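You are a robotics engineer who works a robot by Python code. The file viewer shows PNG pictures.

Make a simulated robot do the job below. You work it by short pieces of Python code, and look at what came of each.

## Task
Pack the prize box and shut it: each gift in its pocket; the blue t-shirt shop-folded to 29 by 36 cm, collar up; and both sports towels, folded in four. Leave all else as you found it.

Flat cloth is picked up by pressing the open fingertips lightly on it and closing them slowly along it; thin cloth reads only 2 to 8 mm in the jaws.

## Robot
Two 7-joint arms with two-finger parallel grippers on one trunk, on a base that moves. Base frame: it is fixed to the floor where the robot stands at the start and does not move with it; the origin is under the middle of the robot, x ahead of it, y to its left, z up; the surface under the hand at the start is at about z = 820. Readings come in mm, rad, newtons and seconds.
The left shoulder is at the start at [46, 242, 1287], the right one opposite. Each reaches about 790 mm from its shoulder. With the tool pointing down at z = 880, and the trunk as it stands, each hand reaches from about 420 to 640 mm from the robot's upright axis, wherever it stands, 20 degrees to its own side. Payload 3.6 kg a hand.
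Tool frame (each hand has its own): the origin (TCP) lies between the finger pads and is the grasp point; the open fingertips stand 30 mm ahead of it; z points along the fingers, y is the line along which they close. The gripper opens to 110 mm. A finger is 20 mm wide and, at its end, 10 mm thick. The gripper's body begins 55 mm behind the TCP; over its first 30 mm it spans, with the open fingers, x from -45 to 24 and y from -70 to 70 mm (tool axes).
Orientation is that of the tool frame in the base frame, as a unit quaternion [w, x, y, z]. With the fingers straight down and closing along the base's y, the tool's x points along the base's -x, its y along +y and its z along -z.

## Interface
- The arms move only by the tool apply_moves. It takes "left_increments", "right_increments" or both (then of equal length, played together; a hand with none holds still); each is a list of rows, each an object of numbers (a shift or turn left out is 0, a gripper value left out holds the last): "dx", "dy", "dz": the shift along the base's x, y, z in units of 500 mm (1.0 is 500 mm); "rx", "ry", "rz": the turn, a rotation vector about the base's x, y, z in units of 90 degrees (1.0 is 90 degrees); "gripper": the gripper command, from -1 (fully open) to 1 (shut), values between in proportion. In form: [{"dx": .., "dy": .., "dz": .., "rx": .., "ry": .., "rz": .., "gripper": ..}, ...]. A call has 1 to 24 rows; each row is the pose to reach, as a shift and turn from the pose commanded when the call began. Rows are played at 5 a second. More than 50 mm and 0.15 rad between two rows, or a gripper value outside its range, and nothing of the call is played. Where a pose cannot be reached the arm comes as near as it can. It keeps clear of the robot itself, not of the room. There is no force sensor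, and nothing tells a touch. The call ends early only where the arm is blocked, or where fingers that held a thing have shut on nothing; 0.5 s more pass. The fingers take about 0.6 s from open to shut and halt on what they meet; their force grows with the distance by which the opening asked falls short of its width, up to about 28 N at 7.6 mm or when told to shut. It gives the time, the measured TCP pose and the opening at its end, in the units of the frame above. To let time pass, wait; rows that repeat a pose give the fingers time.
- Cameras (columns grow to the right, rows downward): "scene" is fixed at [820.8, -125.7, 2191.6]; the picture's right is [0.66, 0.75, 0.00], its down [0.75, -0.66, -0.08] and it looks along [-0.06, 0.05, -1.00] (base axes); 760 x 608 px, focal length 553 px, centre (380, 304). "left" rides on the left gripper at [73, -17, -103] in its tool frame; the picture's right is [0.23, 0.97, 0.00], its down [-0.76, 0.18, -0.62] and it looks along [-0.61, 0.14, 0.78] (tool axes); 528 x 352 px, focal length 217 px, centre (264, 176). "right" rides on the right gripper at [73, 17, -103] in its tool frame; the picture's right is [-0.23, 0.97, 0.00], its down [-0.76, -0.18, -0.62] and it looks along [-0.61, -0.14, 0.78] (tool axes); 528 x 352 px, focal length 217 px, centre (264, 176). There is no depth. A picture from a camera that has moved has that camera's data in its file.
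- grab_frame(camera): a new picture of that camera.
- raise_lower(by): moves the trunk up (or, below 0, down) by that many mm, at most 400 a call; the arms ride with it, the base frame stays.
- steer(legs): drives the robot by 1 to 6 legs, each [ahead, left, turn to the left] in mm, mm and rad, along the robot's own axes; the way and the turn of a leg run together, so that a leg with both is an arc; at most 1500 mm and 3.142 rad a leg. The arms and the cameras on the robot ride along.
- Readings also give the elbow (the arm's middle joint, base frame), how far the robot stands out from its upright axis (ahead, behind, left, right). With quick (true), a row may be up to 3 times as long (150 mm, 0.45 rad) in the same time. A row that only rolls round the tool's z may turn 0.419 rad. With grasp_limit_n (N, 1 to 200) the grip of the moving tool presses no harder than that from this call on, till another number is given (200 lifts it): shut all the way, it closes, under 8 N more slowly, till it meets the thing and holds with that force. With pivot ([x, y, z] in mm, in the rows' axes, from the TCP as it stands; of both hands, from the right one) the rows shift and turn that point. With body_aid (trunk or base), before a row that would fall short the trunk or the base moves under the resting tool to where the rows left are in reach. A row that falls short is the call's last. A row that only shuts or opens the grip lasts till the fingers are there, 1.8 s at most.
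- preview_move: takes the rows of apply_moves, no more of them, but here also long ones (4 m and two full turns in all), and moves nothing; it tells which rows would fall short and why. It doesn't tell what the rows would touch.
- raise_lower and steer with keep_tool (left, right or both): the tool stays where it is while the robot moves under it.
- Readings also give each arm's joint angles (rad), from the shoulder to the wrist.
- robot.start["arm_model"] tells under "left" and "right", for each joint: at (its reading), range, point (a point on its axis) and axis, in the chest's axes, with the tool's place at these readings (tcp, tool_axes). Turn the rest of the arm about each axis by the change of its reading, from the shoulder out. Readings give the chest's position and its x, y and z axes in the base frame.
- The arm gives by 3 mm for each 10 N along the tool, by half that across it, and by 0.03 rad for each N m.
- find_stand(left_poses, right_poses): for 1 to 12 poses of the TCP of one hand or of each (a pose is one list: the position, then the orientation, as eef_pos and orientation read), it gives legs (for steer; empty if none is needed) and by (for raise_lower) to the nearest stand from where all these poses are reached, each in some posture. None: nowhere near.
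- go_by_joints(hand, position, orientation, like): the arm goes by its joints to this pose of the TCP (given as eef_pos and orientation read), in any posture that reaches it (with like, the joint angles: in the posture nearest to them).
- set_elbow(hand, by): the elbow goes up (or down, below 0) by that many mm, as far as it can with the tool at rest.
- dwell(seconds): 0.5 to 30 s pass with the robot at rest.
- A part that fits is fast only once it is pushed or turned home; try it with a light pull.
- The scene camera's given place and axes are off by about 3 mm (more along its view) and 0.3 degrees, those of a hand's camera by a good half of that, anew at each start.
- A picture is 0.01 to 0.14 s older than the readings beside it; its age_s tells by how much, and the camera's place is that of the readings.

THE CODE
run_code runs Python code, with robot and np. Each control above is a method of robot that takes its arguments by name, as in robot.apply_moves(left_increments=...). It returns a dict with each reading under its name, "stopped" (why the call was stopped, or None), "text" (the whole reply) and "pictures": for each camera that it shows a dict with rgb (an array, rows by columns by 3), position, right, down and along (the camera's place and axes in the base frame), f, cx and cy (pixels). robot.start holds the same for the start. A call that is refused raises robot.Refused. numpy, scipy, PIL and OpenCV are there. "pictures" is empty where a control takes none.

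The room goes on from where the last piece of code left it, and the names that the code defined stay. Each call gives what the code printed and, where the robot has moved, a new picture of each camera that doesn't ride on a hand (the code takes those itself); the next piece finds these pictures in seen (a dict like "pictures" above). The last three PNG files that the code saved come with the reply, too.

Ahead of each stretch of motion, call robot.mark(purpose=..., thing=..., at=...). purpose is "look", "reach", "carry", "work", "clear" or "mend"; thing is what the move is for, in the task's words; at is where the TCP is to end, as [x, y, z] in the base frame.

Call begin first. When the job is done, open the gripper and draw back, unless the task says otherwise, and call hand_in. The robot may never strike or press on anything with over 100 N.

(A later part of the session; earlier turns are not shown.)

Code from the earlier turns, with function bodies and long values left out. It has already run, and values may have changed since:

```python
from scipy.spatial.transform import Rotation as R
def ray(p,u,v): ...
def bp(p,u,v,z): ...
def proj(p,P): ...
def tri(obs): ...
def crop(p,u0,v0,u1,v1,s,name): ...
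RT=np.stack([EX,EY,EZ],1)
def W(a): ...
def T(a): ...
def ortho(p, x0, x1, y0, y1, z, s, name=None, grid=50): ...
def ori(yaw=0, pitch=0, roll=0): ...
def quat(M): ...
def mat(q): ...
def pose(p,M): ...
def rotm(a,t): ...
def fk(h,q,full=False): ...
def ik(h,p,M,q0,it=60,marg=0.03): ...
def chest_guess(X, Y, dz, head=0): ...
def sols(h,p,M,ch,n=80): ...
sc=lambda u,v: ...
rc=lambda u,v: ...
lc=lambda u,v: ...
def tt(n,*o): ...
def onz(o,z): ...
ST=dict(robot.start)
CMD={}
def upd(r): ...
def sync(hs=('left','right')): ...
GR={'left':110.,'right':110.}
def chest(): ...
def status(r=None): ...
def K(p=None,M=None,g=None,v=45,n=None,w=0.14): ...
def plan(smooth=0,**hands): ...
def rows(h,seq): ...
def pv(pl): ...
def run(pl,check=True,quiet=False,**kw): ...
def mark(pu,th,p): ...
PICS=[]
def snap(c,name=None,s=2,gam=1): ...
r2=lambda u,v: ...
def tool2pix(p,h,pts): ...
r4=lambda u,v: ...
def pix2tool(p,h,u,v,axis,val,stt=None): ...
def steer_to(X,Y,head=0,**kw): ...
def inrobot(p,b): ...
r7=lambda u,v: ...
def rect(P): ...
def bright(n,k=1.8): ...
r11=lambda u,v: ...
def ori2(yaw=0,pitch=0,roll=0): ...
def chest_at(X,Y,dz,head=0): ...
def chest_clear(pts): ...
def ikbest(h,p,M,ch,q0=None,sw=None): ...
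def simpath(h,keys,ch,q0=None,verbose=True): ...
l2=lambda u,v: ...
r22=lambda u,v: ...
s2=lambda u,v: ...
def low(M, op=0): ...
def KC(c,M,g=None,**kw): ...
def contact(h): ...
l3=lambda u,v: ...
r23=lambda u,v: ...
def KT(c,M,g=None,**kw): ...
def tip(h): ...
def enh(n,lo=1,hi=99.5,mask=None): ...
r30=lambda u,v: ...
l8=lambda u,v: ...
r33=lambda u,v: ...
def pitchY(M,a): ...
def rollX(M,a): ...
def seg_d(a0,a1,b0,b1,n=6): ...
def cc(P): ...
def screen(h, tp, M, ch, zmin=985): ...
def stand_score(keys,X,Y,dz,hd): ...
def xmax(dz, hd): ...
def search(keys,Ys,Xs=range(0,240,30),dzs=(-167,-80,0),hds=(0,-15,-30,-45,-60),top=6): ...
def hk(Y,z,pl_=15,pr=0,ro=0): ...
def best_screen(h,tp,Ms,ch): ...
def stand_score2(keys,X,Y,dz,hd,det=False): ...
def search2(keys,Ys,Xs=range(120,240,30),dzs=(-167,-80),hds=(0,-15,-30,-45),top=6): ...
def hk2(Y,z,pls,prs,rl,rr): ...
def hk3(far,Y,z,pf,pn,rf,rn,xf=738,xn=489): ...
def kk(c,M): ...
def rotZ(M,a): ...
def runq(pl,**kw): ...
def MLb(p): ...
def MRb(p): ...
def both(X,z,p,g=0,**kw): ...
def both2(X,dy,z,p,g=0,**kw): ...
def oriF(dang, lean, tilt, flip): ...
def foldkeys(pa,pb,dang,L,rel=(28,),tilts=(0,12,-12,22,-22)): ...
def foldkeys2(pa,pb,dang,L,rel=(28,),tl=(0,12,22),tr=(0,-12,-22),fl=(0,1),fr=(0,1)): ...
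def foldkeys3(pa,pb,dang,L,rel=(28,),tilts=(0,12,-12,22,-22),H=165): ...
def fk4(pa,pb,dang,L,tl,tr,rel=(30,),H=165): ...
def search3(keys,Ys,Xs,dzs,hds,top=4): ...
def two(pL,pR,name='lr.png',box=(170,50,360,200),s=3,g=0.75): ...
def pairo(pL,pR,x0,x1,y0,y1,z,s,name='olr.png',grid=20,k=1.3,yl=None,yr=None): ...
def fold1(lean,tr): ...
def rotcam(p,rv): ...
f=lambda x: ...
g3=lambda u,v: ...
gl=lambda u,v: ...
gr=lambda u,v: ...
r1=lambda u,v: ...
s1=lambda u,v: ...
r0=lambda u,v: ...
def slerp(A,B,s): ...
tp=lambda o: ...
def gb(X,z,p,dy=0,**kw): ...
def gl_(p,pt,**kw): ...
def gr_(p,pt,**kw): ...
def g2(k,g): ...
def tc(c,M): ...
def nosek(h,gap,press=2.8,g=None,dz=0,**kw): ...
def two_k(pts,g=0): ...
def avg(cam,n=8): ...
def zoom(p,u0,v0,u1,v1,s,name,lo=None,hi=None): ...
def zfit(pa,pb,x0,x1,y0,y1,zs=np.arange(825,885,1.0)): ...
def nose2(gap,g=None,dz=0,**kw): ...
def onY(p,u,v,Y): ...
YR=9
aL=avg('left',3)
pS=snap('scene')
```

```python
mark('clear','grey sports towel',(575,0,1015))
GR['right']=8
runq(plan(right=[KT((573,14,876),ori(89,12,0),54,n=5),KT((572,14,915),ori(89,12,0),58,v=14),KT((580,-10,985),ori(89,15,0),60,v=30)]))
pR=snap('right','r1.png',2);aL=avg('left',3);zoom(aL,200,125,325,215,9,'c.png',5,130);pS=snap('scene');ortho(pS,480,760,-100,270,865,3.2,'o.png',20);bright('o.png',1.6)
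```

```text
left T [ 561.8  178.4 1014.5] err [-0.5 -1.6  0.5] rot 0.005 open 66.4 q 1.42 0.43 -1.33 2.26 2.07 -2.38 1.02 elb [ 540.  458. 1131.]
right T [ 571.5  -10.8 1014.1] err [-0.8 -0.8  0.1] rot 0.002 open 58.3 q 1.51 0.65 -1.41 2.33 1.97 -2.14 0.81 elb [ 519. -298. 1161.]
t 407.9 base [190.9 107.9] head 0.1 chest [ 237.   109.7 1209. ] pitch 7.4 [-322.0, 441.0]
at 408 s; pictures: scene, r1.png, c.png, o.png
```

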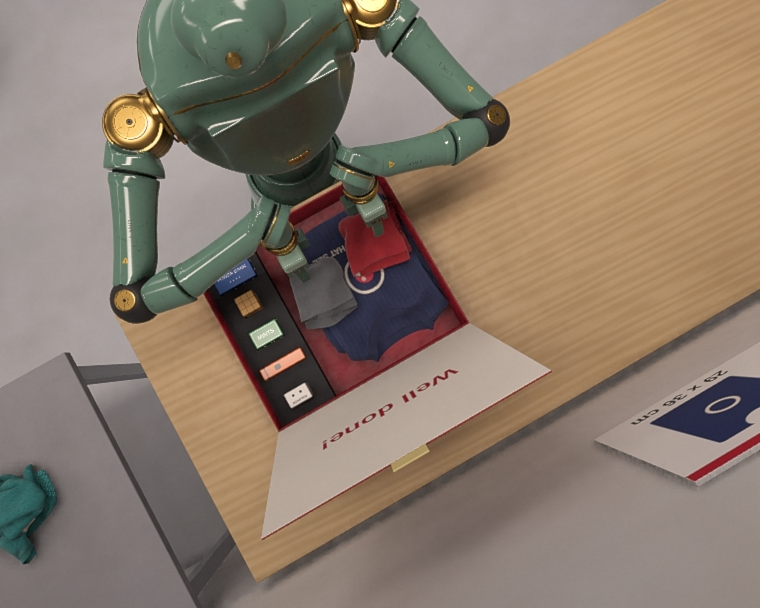

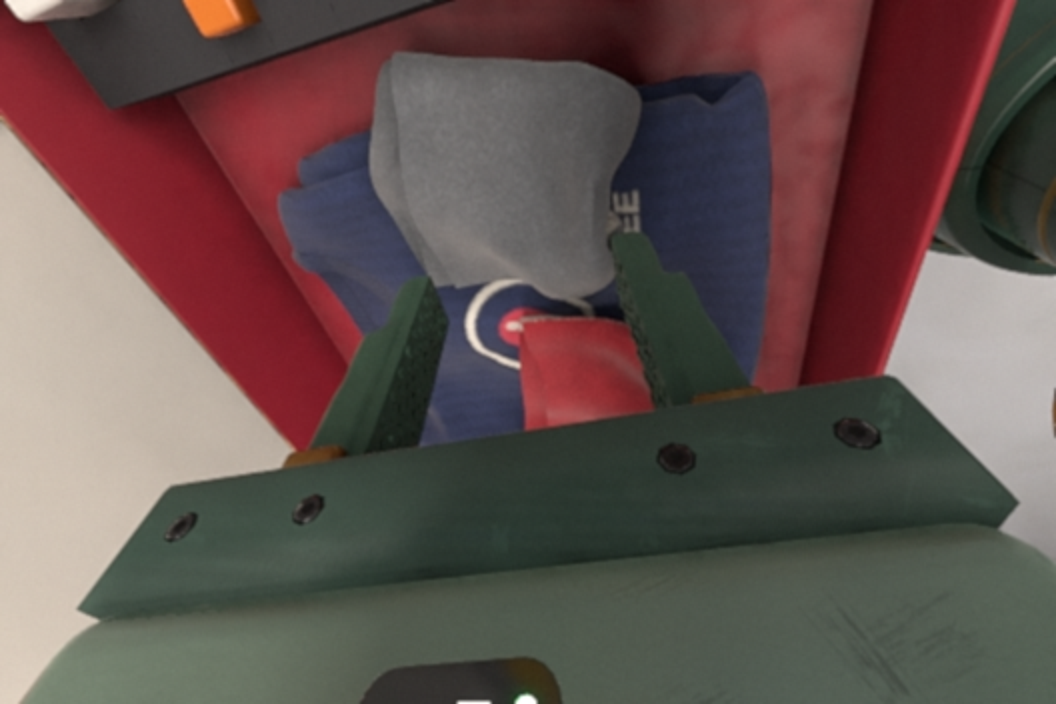

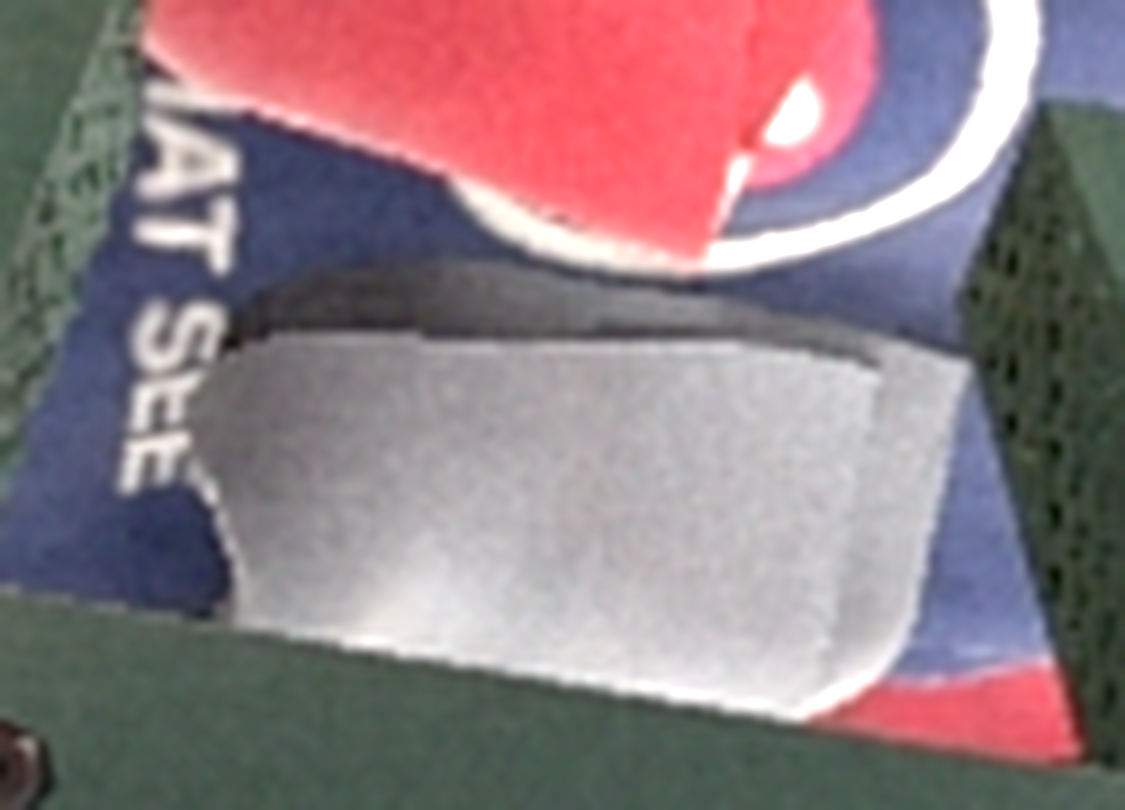

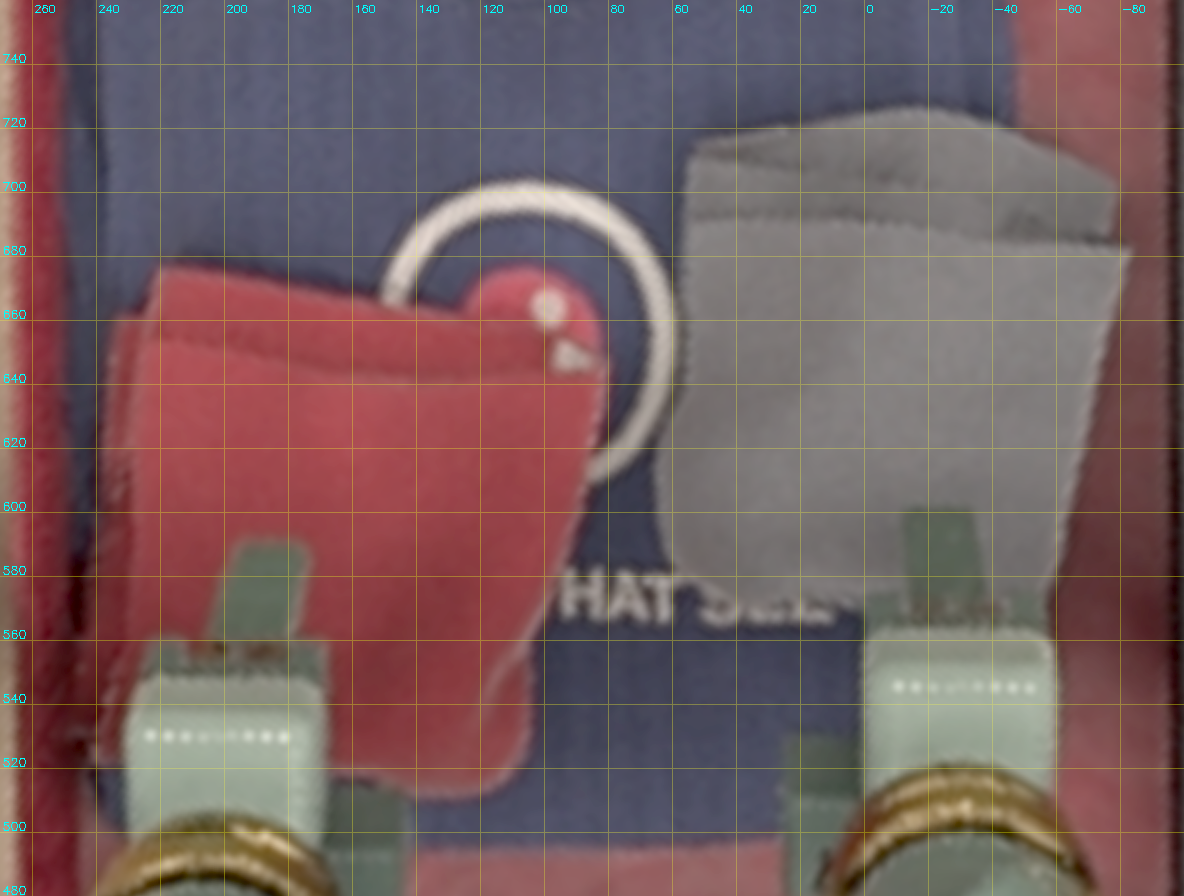

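```python
aR=avg('right',4);aS=avg('scene',4)
zoom(aR,170,10,340,170,6,'c.png',20,190)
pairo(aL,aR,540,750,-100,110,865,3,name='olr.png',k=1.5)
zoom(aS,280,245,370,340,10,'c2.png',30,140)
```

```text
at 408 s; pictures: or.png, olr.png, c2.png
```

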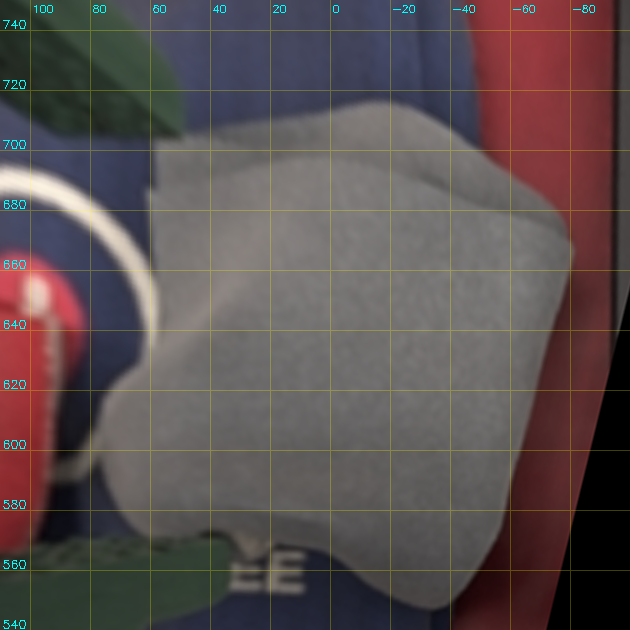

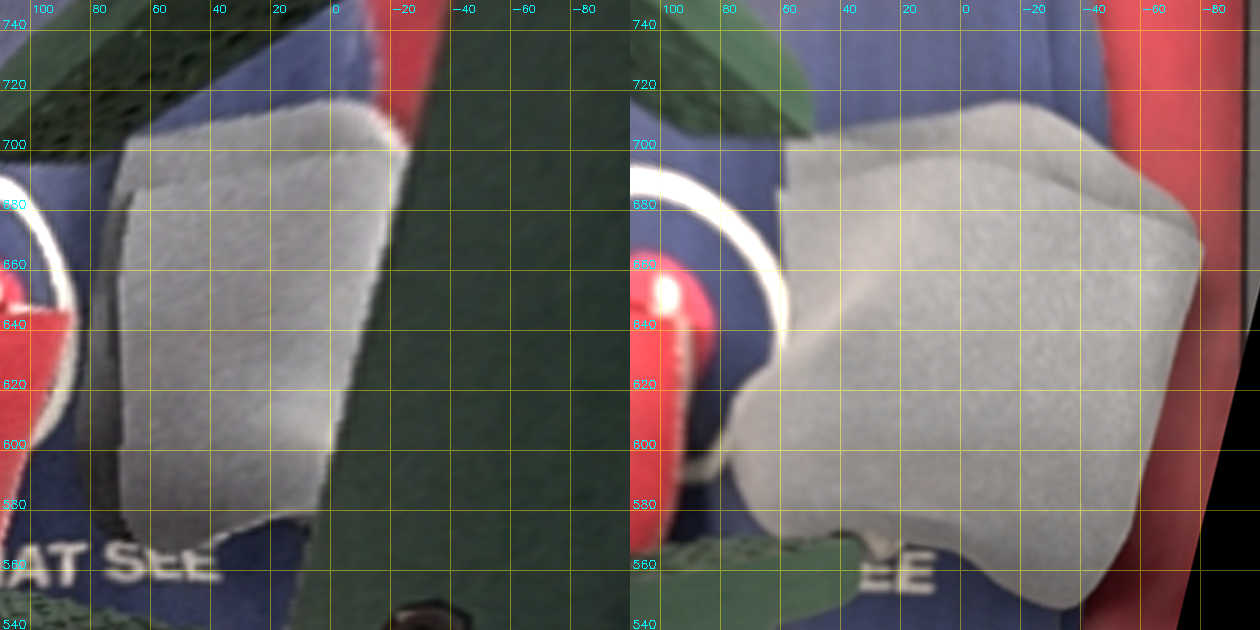

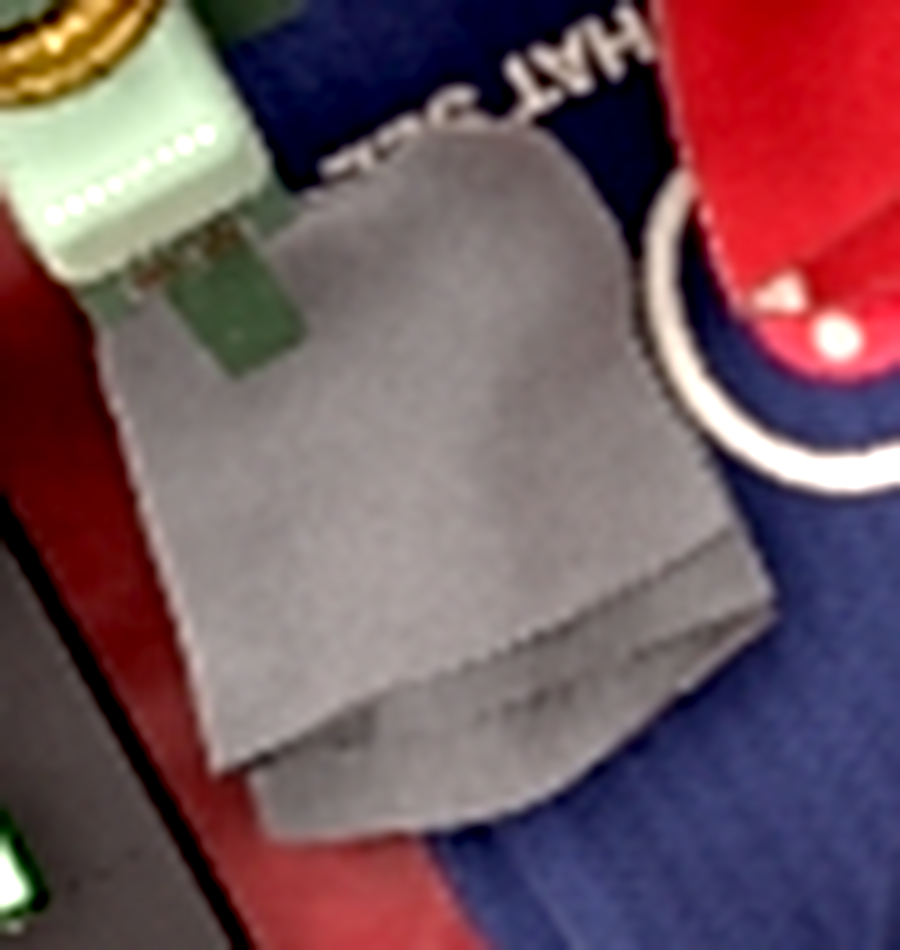

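```python
mark('work','grey sports towel',(632,10,891))
Mp=ori(89,0,0)
runq(plan(smooth=0,right=[KT((625,6,915),ori(89,3,0),62,v=35),KT((630,10,885),Mp,62,v=18),KT((630,12,860),Mp,62,v=8)]))
print(tip('right'))
pR=snap('right','r1.png',2);aL=avg('left',3);zoom(aL,200,125,325,215,9,'c.png',5,130)
```

```text
left T [ 561.8  178.5 1014.6] err [-0.5 -1.5  0.6] rot 0.005 open 66.4 q 1.42 0.43 -1.33 2.26 2.07 -2.38 1.02 elb [ 540.  458. 1131.]
right T [629.4  11.  891.4] err [-0.6 -1.   1.4] rot 0.003 open 61.0 q 1.21 0.50 -1.36 1.81 1.80 -2.00 0.36 elb [ 515. -255. 1076.]
t 410.0 base [191.  107.9] head 0.1 chest [ 236.9  109.7 1209. ] pitch 7.4 [-322.0, 441.0]
[629.5  11.  861.4]
at 410 s; pictures: scene, r1.png, c.png
```

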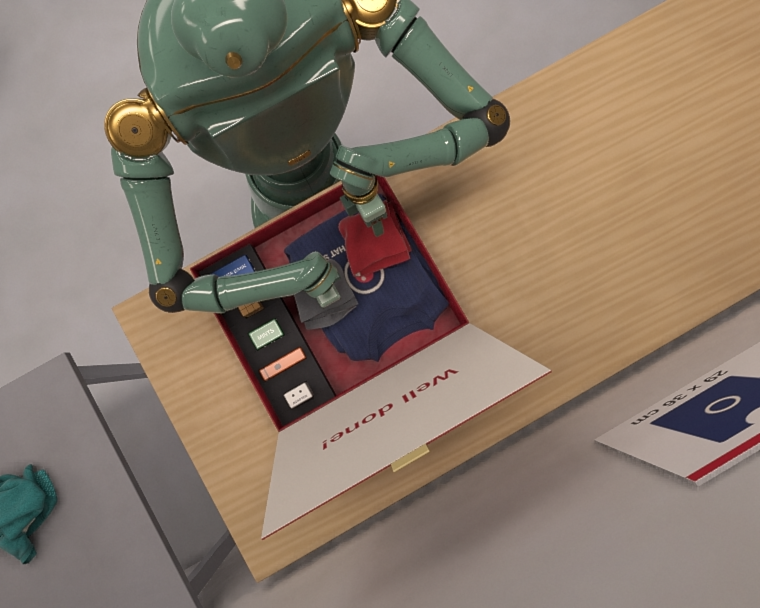

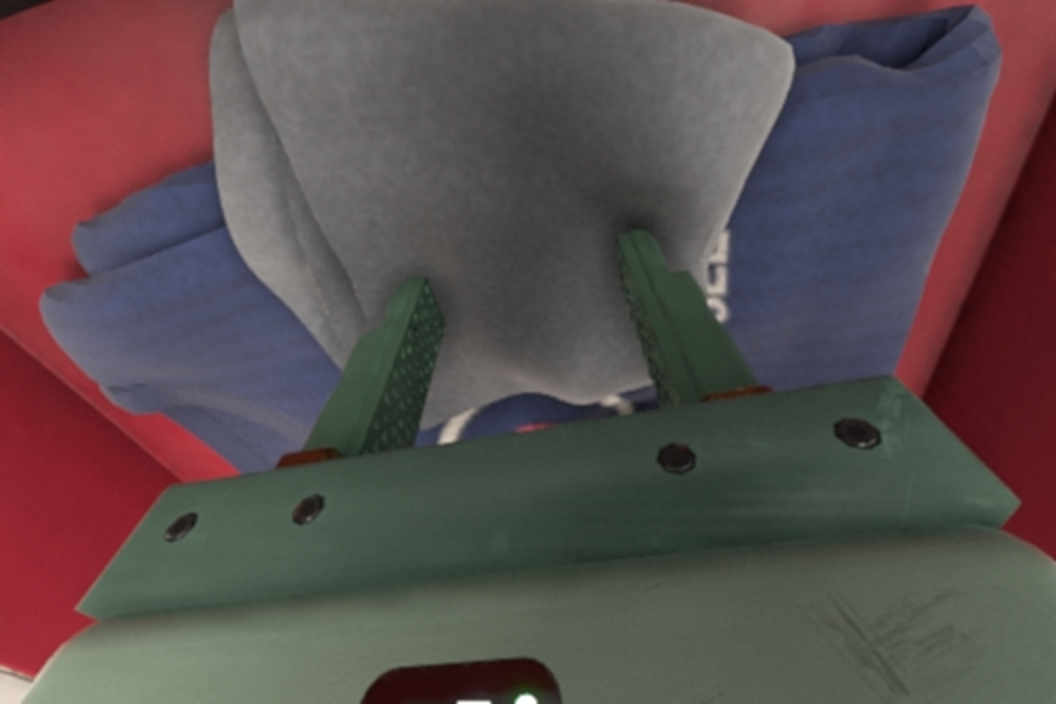

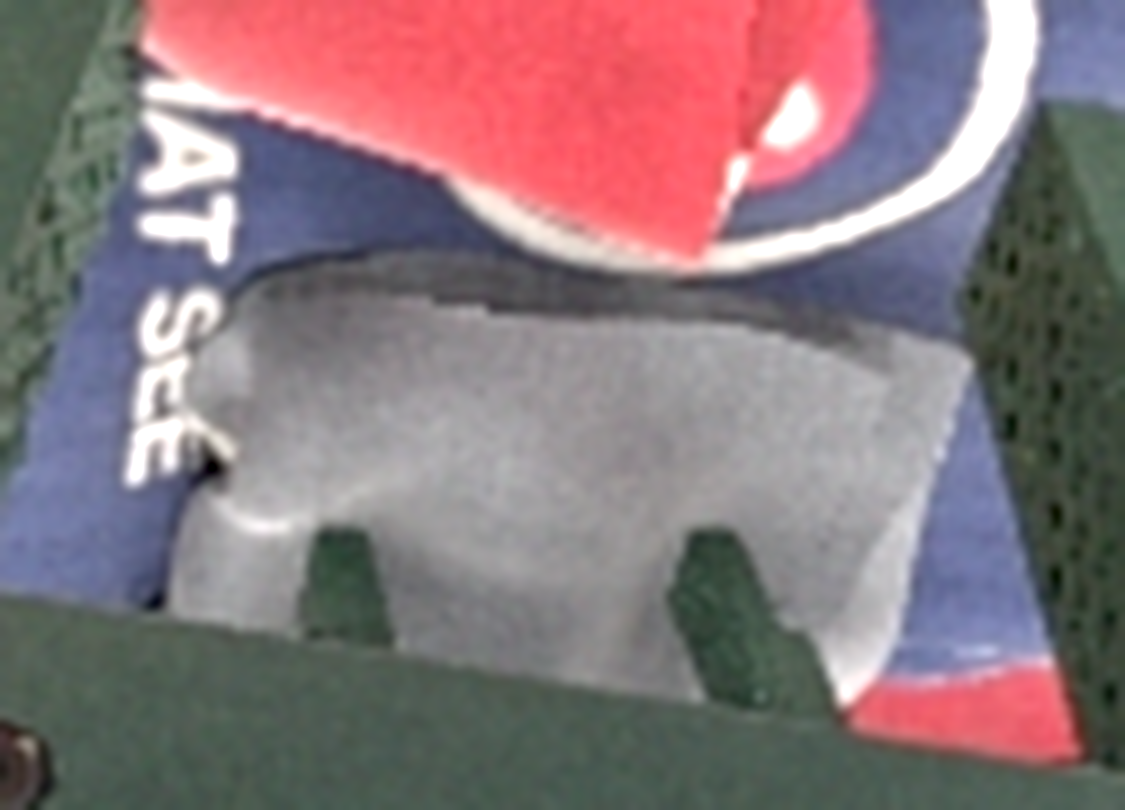

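```python
mark('clear','grey sports towel',(560,-380,1060))
pl=plan(smooth=0,right=[KT((630,12,905),Mp,62,v=18),KT((620,-30,985),ori(85,5,0),62,v=40)])
runq(pl,quiet=True)
aR=avg('right',3);aL=avg('left',3);aS=avg('scene',3)
zoom(aL,200,125,325,215,9,'c.png',5,130);zoom(aR,200,30,400,200,5,'c2.png',20,190)
ortho(aS,520,760,-100,130,865,4.5,'o.png',20);bright('o.png',1.7)
```

```text
at 412 s; pictures: scene, c.png, c2.png, o.png
```

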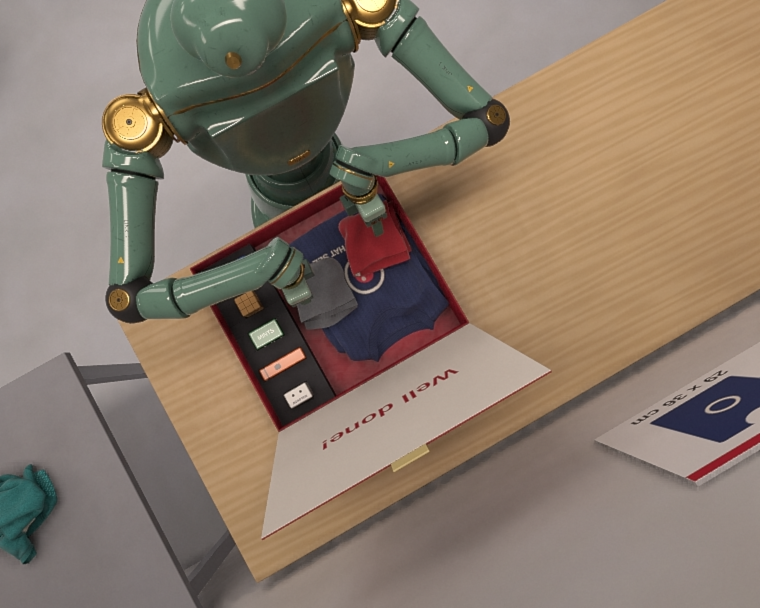

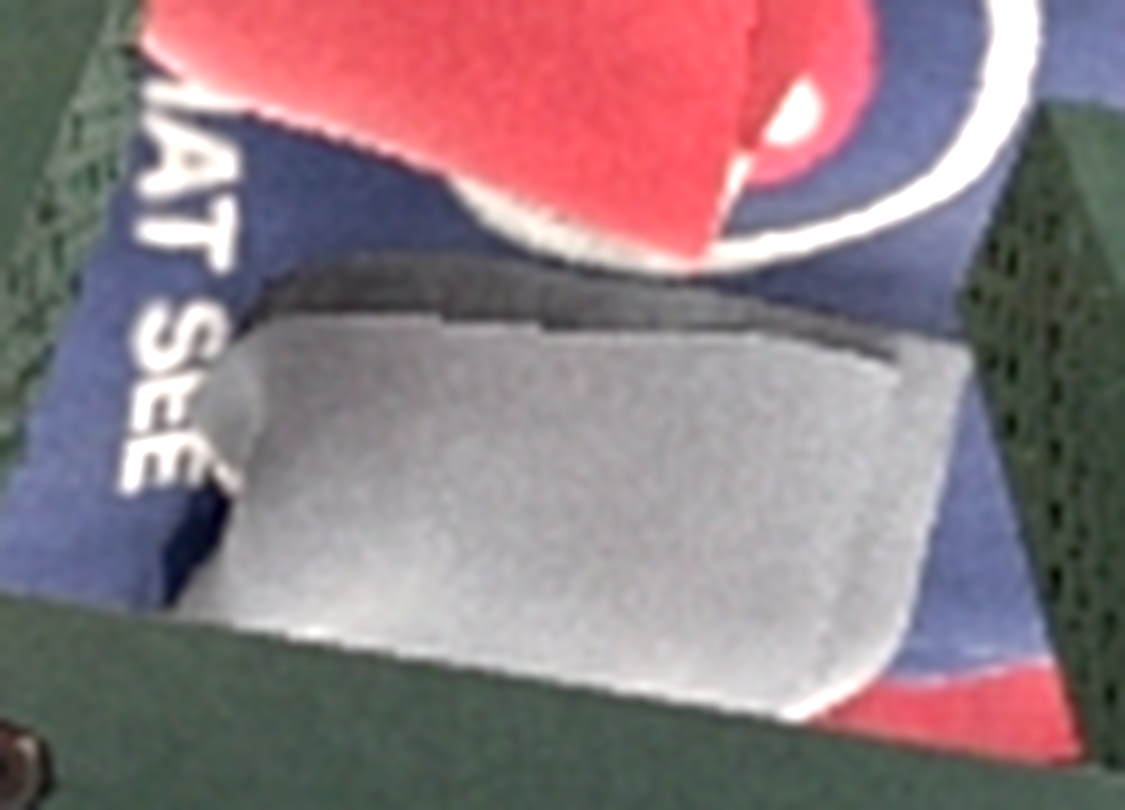

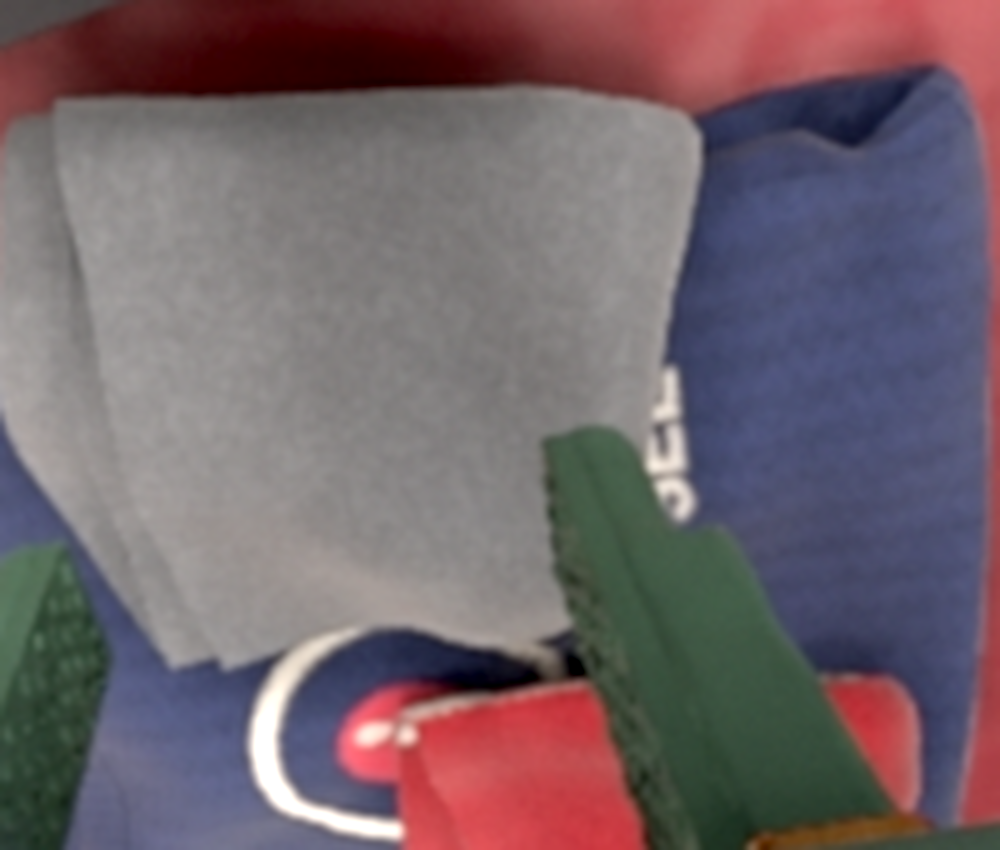

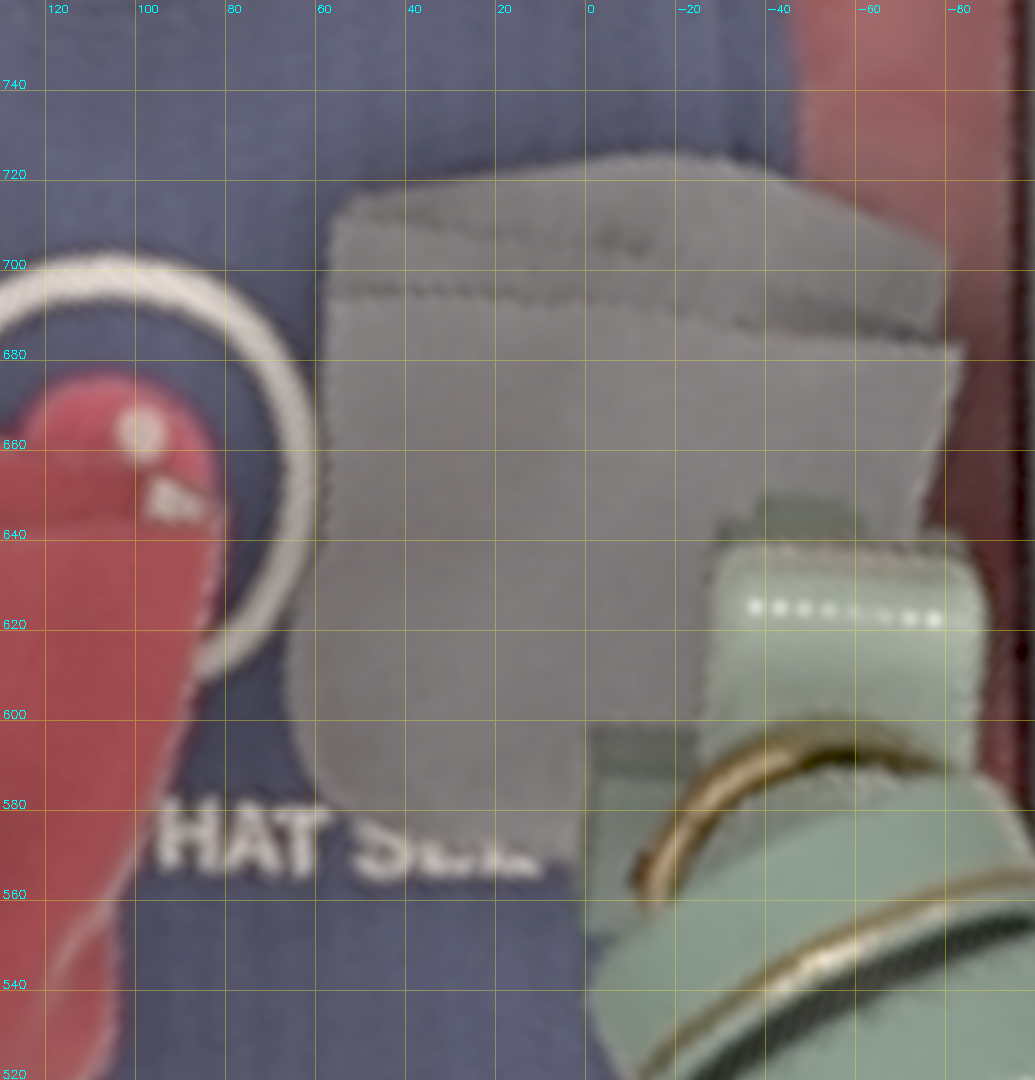

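```python
HX,HZ=879.,930.
def lidpose(th,r,a,depth=20,sg=1,YE=261,off=0):
    t=np.radians(th);n=np.array([np.sin(t),0,np.cos(t)]);e=np.array([HX-r*np.cos(t),YE,HZ+r*np.sin(t)])
    f=np.array([np.cos(np.radians(a)),-np.sin(np.radians(a)),0]);y=n-(n@f)*f;y/=np.linalg.norm(y)
    M=RT@np.column_stack([np.cross(sg*y,f),sg*y,f])
    return e+f*depth+y*off,M,np.degrees(np.arcsin(n@f))
ch=(np.array(ST['chest position']),np.array(ST['chest axes']).T)
for sg in (1,-1):
    keys=[tc((570,180,985),ori(-90,15,0))]
    c,M,_=lidpose(104,240,48,-60,sg);keys.append(tc(c,M))
    for th,r,a in [(104,240,48),(90,240,52),(70,250,60),(50,265,66),(30,280,70),(15,295,72),(3,300,72)]:
        c,M,mis=lidpose(th,r,a,20,sg);keys.append(tc(c,M))
    print(simpath('left',keys,ch,np.array(ST['left_joint angles']))[:2])
keys=[tc((620,-30,985),ori(85,5,0)),tc((560,-380,1040),ori(60,10,0))]
print(simpath('right',keys,ch,np.array(ST['right_joint angles']))[:2])
```

```text
l [ 562.  180. 1014.] ep 0 er 0.00 q 1.41 0.44 -1.33 2.26 2.06 -2.38 1.02 elb [ 539.  460. 1129.] chest 75
l [ 877.  328. 1163.] ep 0 er 0.00 q 0.96 0.25 0.04 1.32 1.72 -1.27 -0.20 elb [ 498.  432. 1025.] chest 278
l [ 930.  268. 1163.] ep 0 er 0.00 q 1.13 0.11 0.00 1.02 1.62 -1.16 -0.38 elb [ 532.  388. 1064.] chest 273
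l [ 873.  269. 1170.] ep 0 er 0.00 q 0.98 0.17 -0.01 1.34 1.67 -1.27 -0.49 elb [ 505.  405. 1025.] chest 261
l [ 788.  270. 1165.] ep 0 er 0.00 q 0.80 0.25 0.01 1.66 1.84 -1.41 -0.73 elb [465. 429. 987.] chest 246
l [ 705.  270. 1133.] ep 0 er 0.00 q 0.56 0.27 0.09 1.93 1.99 -1.51 -1.03 elb [406. 439. 946.] chest 221
l [ 633.  270. 1070.] ep 0 er 0.00 q 0.27 0.22 0.19 2.08 2.12 -1.62 -1.46 elb [328. 425. 911.] chest 186
l [ 591.  271. 1006.] ep 0 er 0.00 q 0.08 0.13 0.25 2.07 2.20 -1.75 -1.86 elb [269. 399. 897.] chest 159
l [576. 271. 946.] ep 0 er 0.00 q 0.00 0.04 0.30 1.96 2.22 -1.86 -2.22 elb [244. 372. 894.] chest 143
(np.float64(0.17996099085383113), np.float64(75.44654596906798))
l [ 562.  180. 1014.] ep 0 er 0.00 q 1.41 0.44 -1.33 2.26 2.06 -2.38 1.02 elb [ 539.  460. 1129.] chest 75
l [ 877.  328. 1163.] ep 32 er 0.23 q 0.82 0.39 -0.05 1.53 1.53 -1.15 -2.97 elb [ 462.  469. 1002.] chest 275
l [ 930.  268. 1163.] ep 40 er 0.25 q 1.19 0.59 -0.80 1.35 1.47 -0.44 -2.97 elb [ 501.  509. 1091.] chest 301
l [ 873.  269. 1170.] ep 0 er 0.00 q 1.96 0.70 -2.15 1.34 0.85 0.58 -2.48 elb [ 505.  534. 1257.] chest 324
l [ 788.  270. 1165.] ep 0 er 0.00 q 1.98 0.91 -2.10 1.66 0.68 0.56 -2.85 elb [ 461.  584. 1250.] chest 320
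l [ 705.  270. 1133.] ep 0 er 0.00 q 1.66 1.14 -1.76 1.93 0.28 0.47 -2.97 elb [ 410.  624. 1195.] chest 271
l [ 633.  270. 1070.] ep 0 er 0.00 q 0.75 1.19 -0.94 2.08 -0.35 0.51 -2.97 elb [ 348.  633. 1105.] chest 202
l [ 591.  271. 1006.] ep 0 er 0.00 q 0.10 0.89 -0.30 2.07 -1.05 0.81 -2.97 elb [ 277.  588. 1002.] chest 180
l [576. 271. 946.] ep 27 er 0.26 q -0.14 0.39 0.09 2.04 -1.80 1.29 -2.97 elb [207. 472. 921.] chest 183
(np.float64(98.18619391146686), np.float64(75.44654596906798))
r [ 617.  -30. 1015.] ep 0 er 0.00 q 1.50 0.67 -1.35 2.06 2.12 -2.11 0.60 elb [ 516. -303. 1162.] chest 174
r [ 555. -380. 1070.] ep 0 er 0.00 q 1.38 1.73 -1.12 2.03 2.19 -1.82 -0.15 elb [ 241. -444. 1226.] chest 333
(np.float64(0.05704195639854122), np.float64(174.34444780543708))
at 412 s; pictures: none, as the robot has not moved
```

```python
c,M,_=lidpose(104,240,48,-55,1)
mark('reach','prize box lid',lidpose(104,240,48,-10,1)[0])
Mm=R.from_rotvec(0.5*R.from_matrix(M@CMD['left'][1].T).as_rotvec()).as_matrix()@CMD['left'][1]
pl=plan(smooth=2,left=[KT((735,265,1090),Mm,58,v=40),KT(c,M,54,v=35)],right=[KT((595,-205,1020),ori(75,8,0),62,v=40),KT((560,-380,1040),ori(62,10,0),62,v=40)])
runq(pl)
pL=snap('left','l1.png',2);pR=snap('right','r1.png',2);aS=avg('scene',3);ortho(aS,440,890,-250,280,865,2.2,'o.png',50);bright('o.png',1.5)
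```

```text
left T [ 880.3  323.9 1163.6] err [ 0.2 -0.3  0.7] rot 0.002 open 54.3 q 0.97 0.26 0.02 1.31 1.72 -1.25 -0.21 elb [ 500.  433. 1027.]
right T [ 554.3 -381.1 1069.6] err [-0.4 -1.1  0.1] rot 0.004 open 61.3 q 1.35 1.73 -1.09 2.03 2.19 -1.81 -0.19 elb [ 240. -444. 1227.]
t 415.1 base [190.9 107.9] head 0.1 chest [ 237.1  109.8 1208.4] pitch 7.4 [-322.0, 441.0]
at 415 s; pictures: scene, l1.png, r1.png, o.png
```

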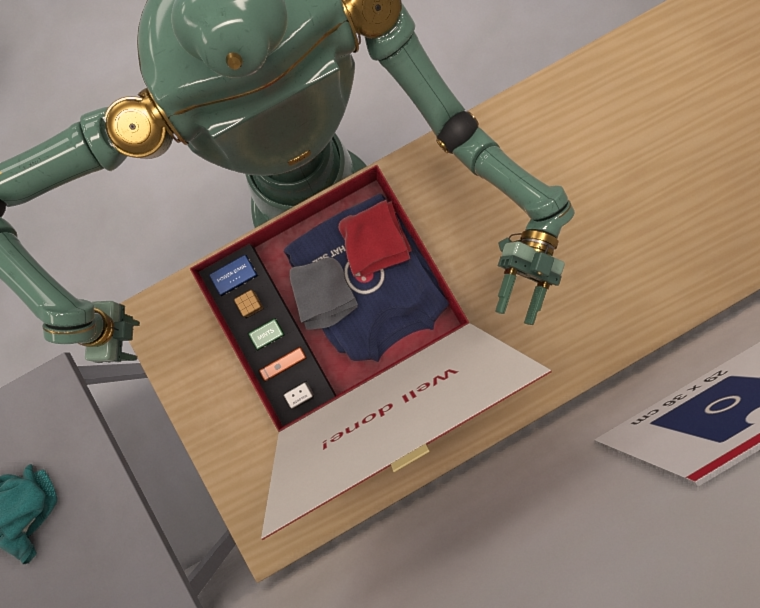

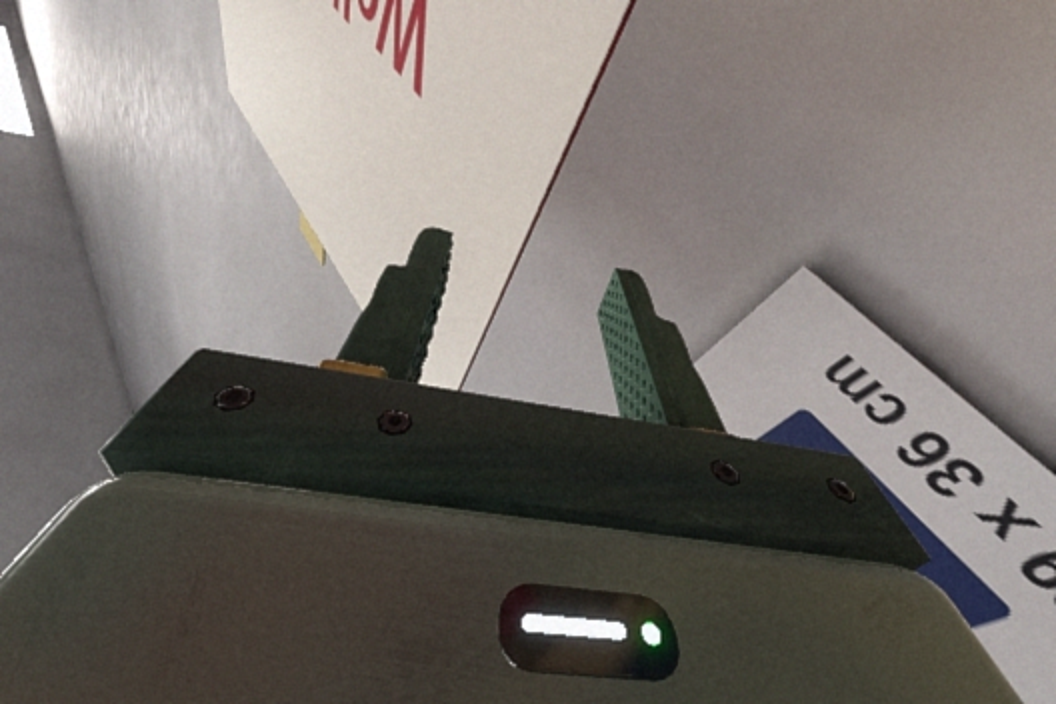

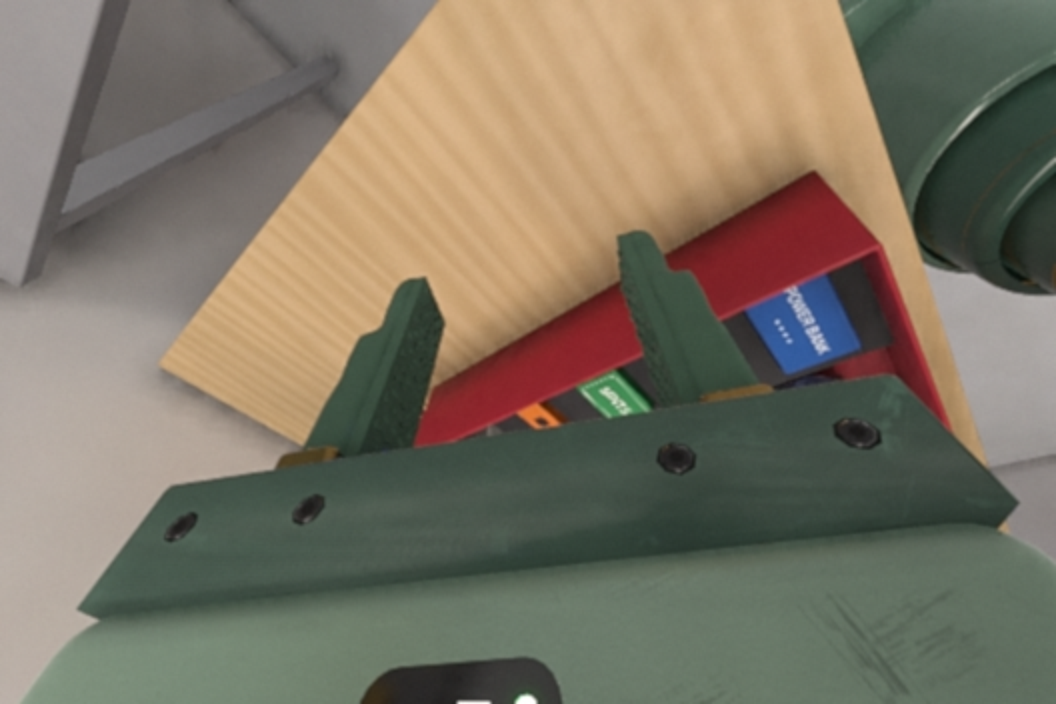

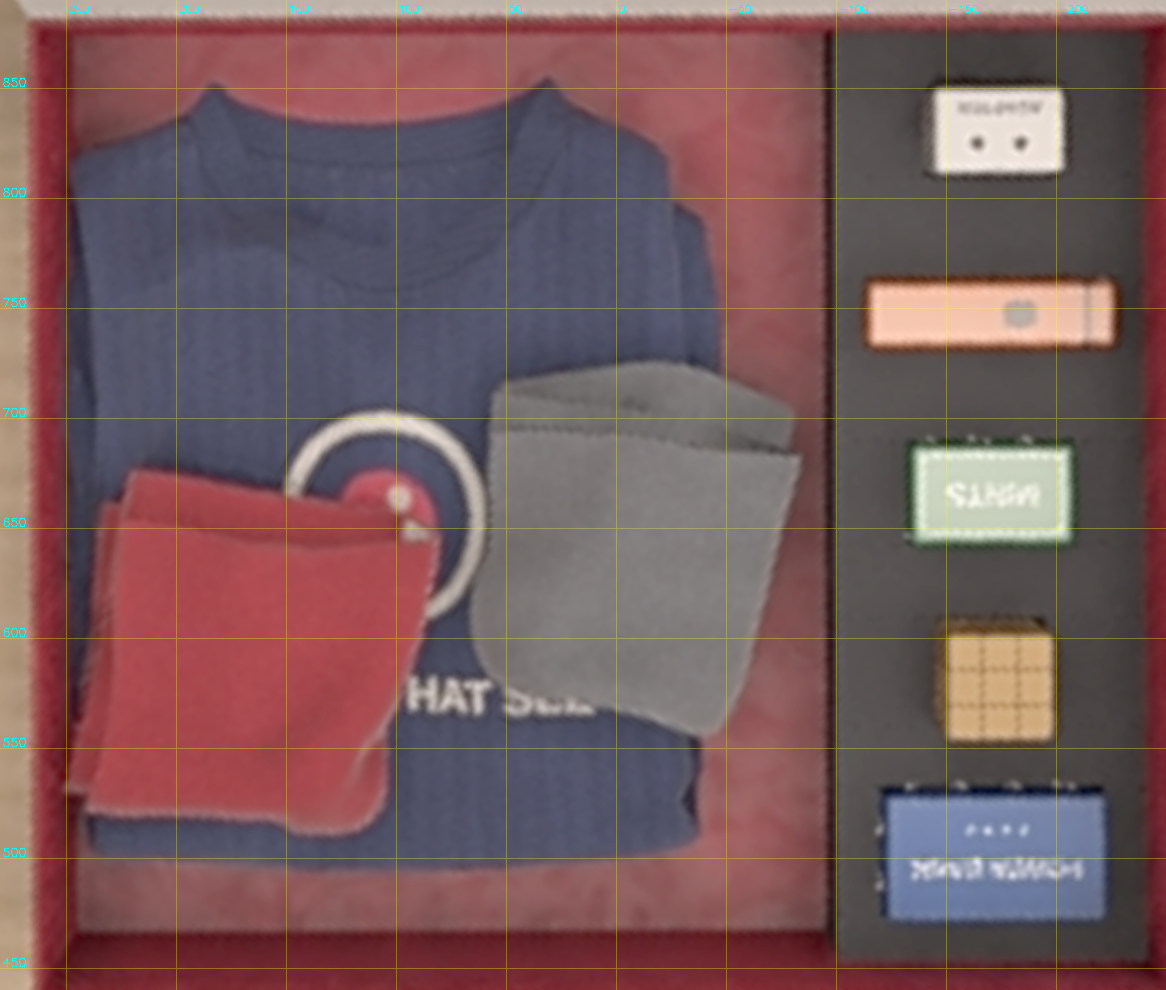

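```python
def ray(p,u,v): return T(p['position']),T(np.array(p['along'])+np.array(p['right'])*(u-p['cx'])/p['f']+np.array(p['down'])*(v-p['cy'])/p['f'])
def plane(p,a,b):
    o,d1=ray(p,*a);_,d2=ray(p,*b);n=np.cross(d1,d2);n/=np.linalg.norm(n);return n,n@o
n1,c1=plane(pL,(317,0),(230,194));n2,c2=plane(aS,(468.5,322.3),(551,371.5))
print(np.degrees(np.arccos(abs(n1@n2))))
for z in (930,1163,1352): print(np.linalg.solve(np.array([n1,n2,[0,0,1]]),[c1,c2,z]).round(1))
zoom(aS,450,305,570,385,8,'c.png')
# older left picture showing the same edge
p=PICS[[i for i,q in enumerate(PICS) if q['cam']=='left' and abs(q['t']-375.5)<0.2][0]]
n3,c3=plane(p,(465,41),(527,50))
print(np.degrees(np.arccos(abs(n1@n3))))
for z in (930,1163): print(np.linalg.solve(np.array([n1,n3,[0,0,1]]),[c1,c3,z]).round(1))
print(tip('left'))
```

```text
69.32064374584009
[886.  260.8 930. ]
[ 942.5  260.  1163. ]
[ 988.3  259.3 1352. ]
42.57103194624406
[879.9 265.6 930. ]
[ 908.5  286.7 1163. ]
[ 900.4  301.5 1163.6]
at 415 s; pictures: c.png
```

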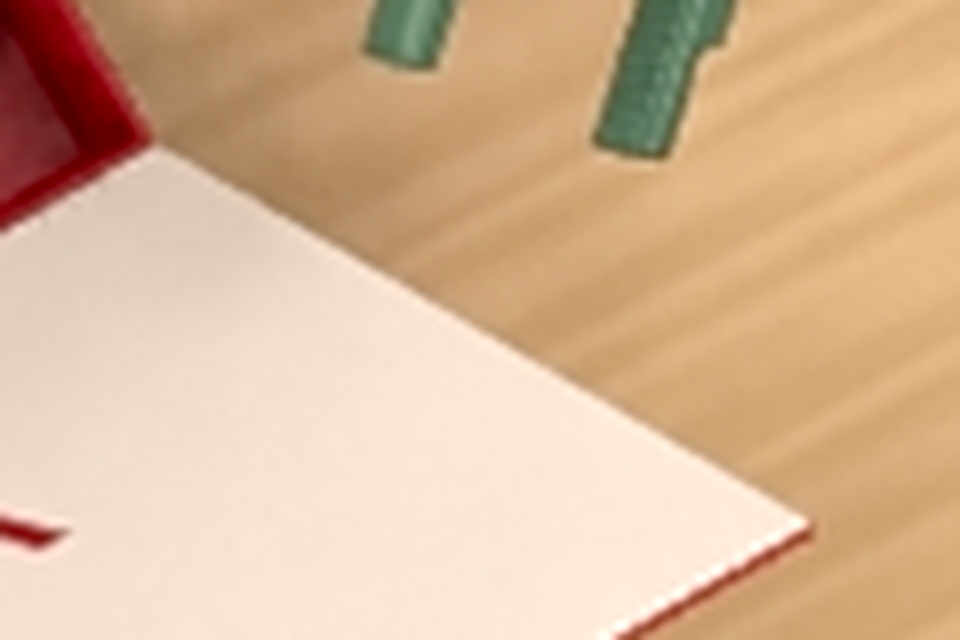

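```python
HX,HZ=879.,930.
RR=315
def LK(th,a,depth,gap,off=None,**kw):
    c,M,_=lidpose(th,RR,a,depth,1,264,-(gap/2-5) if off is None else off);return KT(c,M,gap,**kw)
pl=plan(smooth=1,left=[LK(104,48,-25,54,-7,v=30),LK(104,48,22,54,-7,v=16)])
runq(pl)
pL=snap('left','l1.png',2)
```

```text
left T [ 944.4  264.3 1238.5] err [-0.6 -1.2  0.6] rot 0.002 open 54.3 q 1.32 0.13 -0.07 0.91 1.61 -1.16 -0.28 elb [ 554.  392. 1119.]
right T [ 554.4 -380.8 1069.7] err [-0.4 -0.8  0.2] rot 0.004 open 61.3 q 1.35 1.73 -1.09 2.03 2.19 -1.82 -0.19 elb [ 240. -444. 1227.]
t 416.9 base [190.9 107.9] head 0.1 chest [ 237.2  109.8 1208.4] pitch 7.4 [-322.0, 441.0]
at 417 s; pictures: scene, l1.png
```

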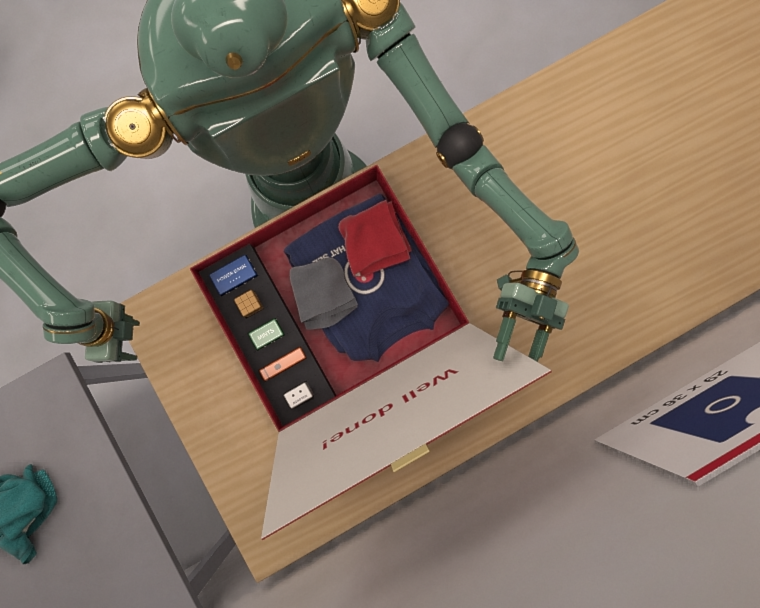

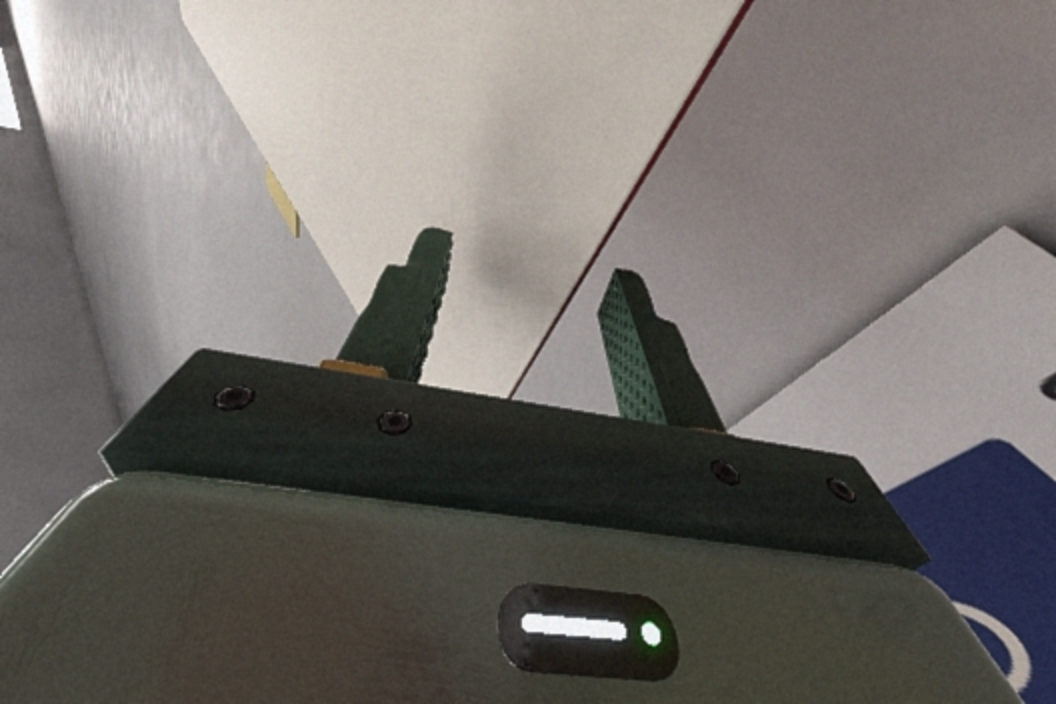

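```python
n4,c4=plane(pL,(374,0),(255,199))
P=np.linalg.solve(np.array([n4,n2,[0,0,1]]),[c4,c2+n2[1]*4,1237]);print(P)
M=mat(ST['left_orientation']);print('edge in tool',M.T@(W(P)-np.array(ST['left_eef_pos'])))
mark('work','prize box lid',lidpose(3,RR,72,-16,1,264)[0])
pl=plan(smooth=1,left=[LK(103,49,22,32,v=8),LK(96,52,22,30,v=14),LK(86,56,22,27,v=20),LK(76,59,22,25,v=22),LK(66,62,22,23,v=22)])
runq(pl)
pL=snap('left','l1.png',2)
```

```text
[ 958.6  262.7 1237. ]
edge in tool [-1.6  9.5 10.7]
left T [ 741.8  267.1 1215.3] err [-0.2 -1.2  0.5] rot 0.002 open 23.8 q 0.81 0.32 0.00 1.86 1.87 -1.45 -0.56 elb [465. 451. 995.]
right T [ 554.2 -381.1 1069.7] err [-0.5 -1.1  0.2] rot 0.004 open 61.3 q 1.35 1.73 -1.09 2.03 2.20 -1.82 -0.19 elb [ 240. -444. 1226.]
t 420.4 base [190.9 107.9] head 0.1 chest [ 237.   109.6 1207.8] pitch 7.4 [-322.0, 441.0]
at 420 s; pictures: scene, l1.png
```

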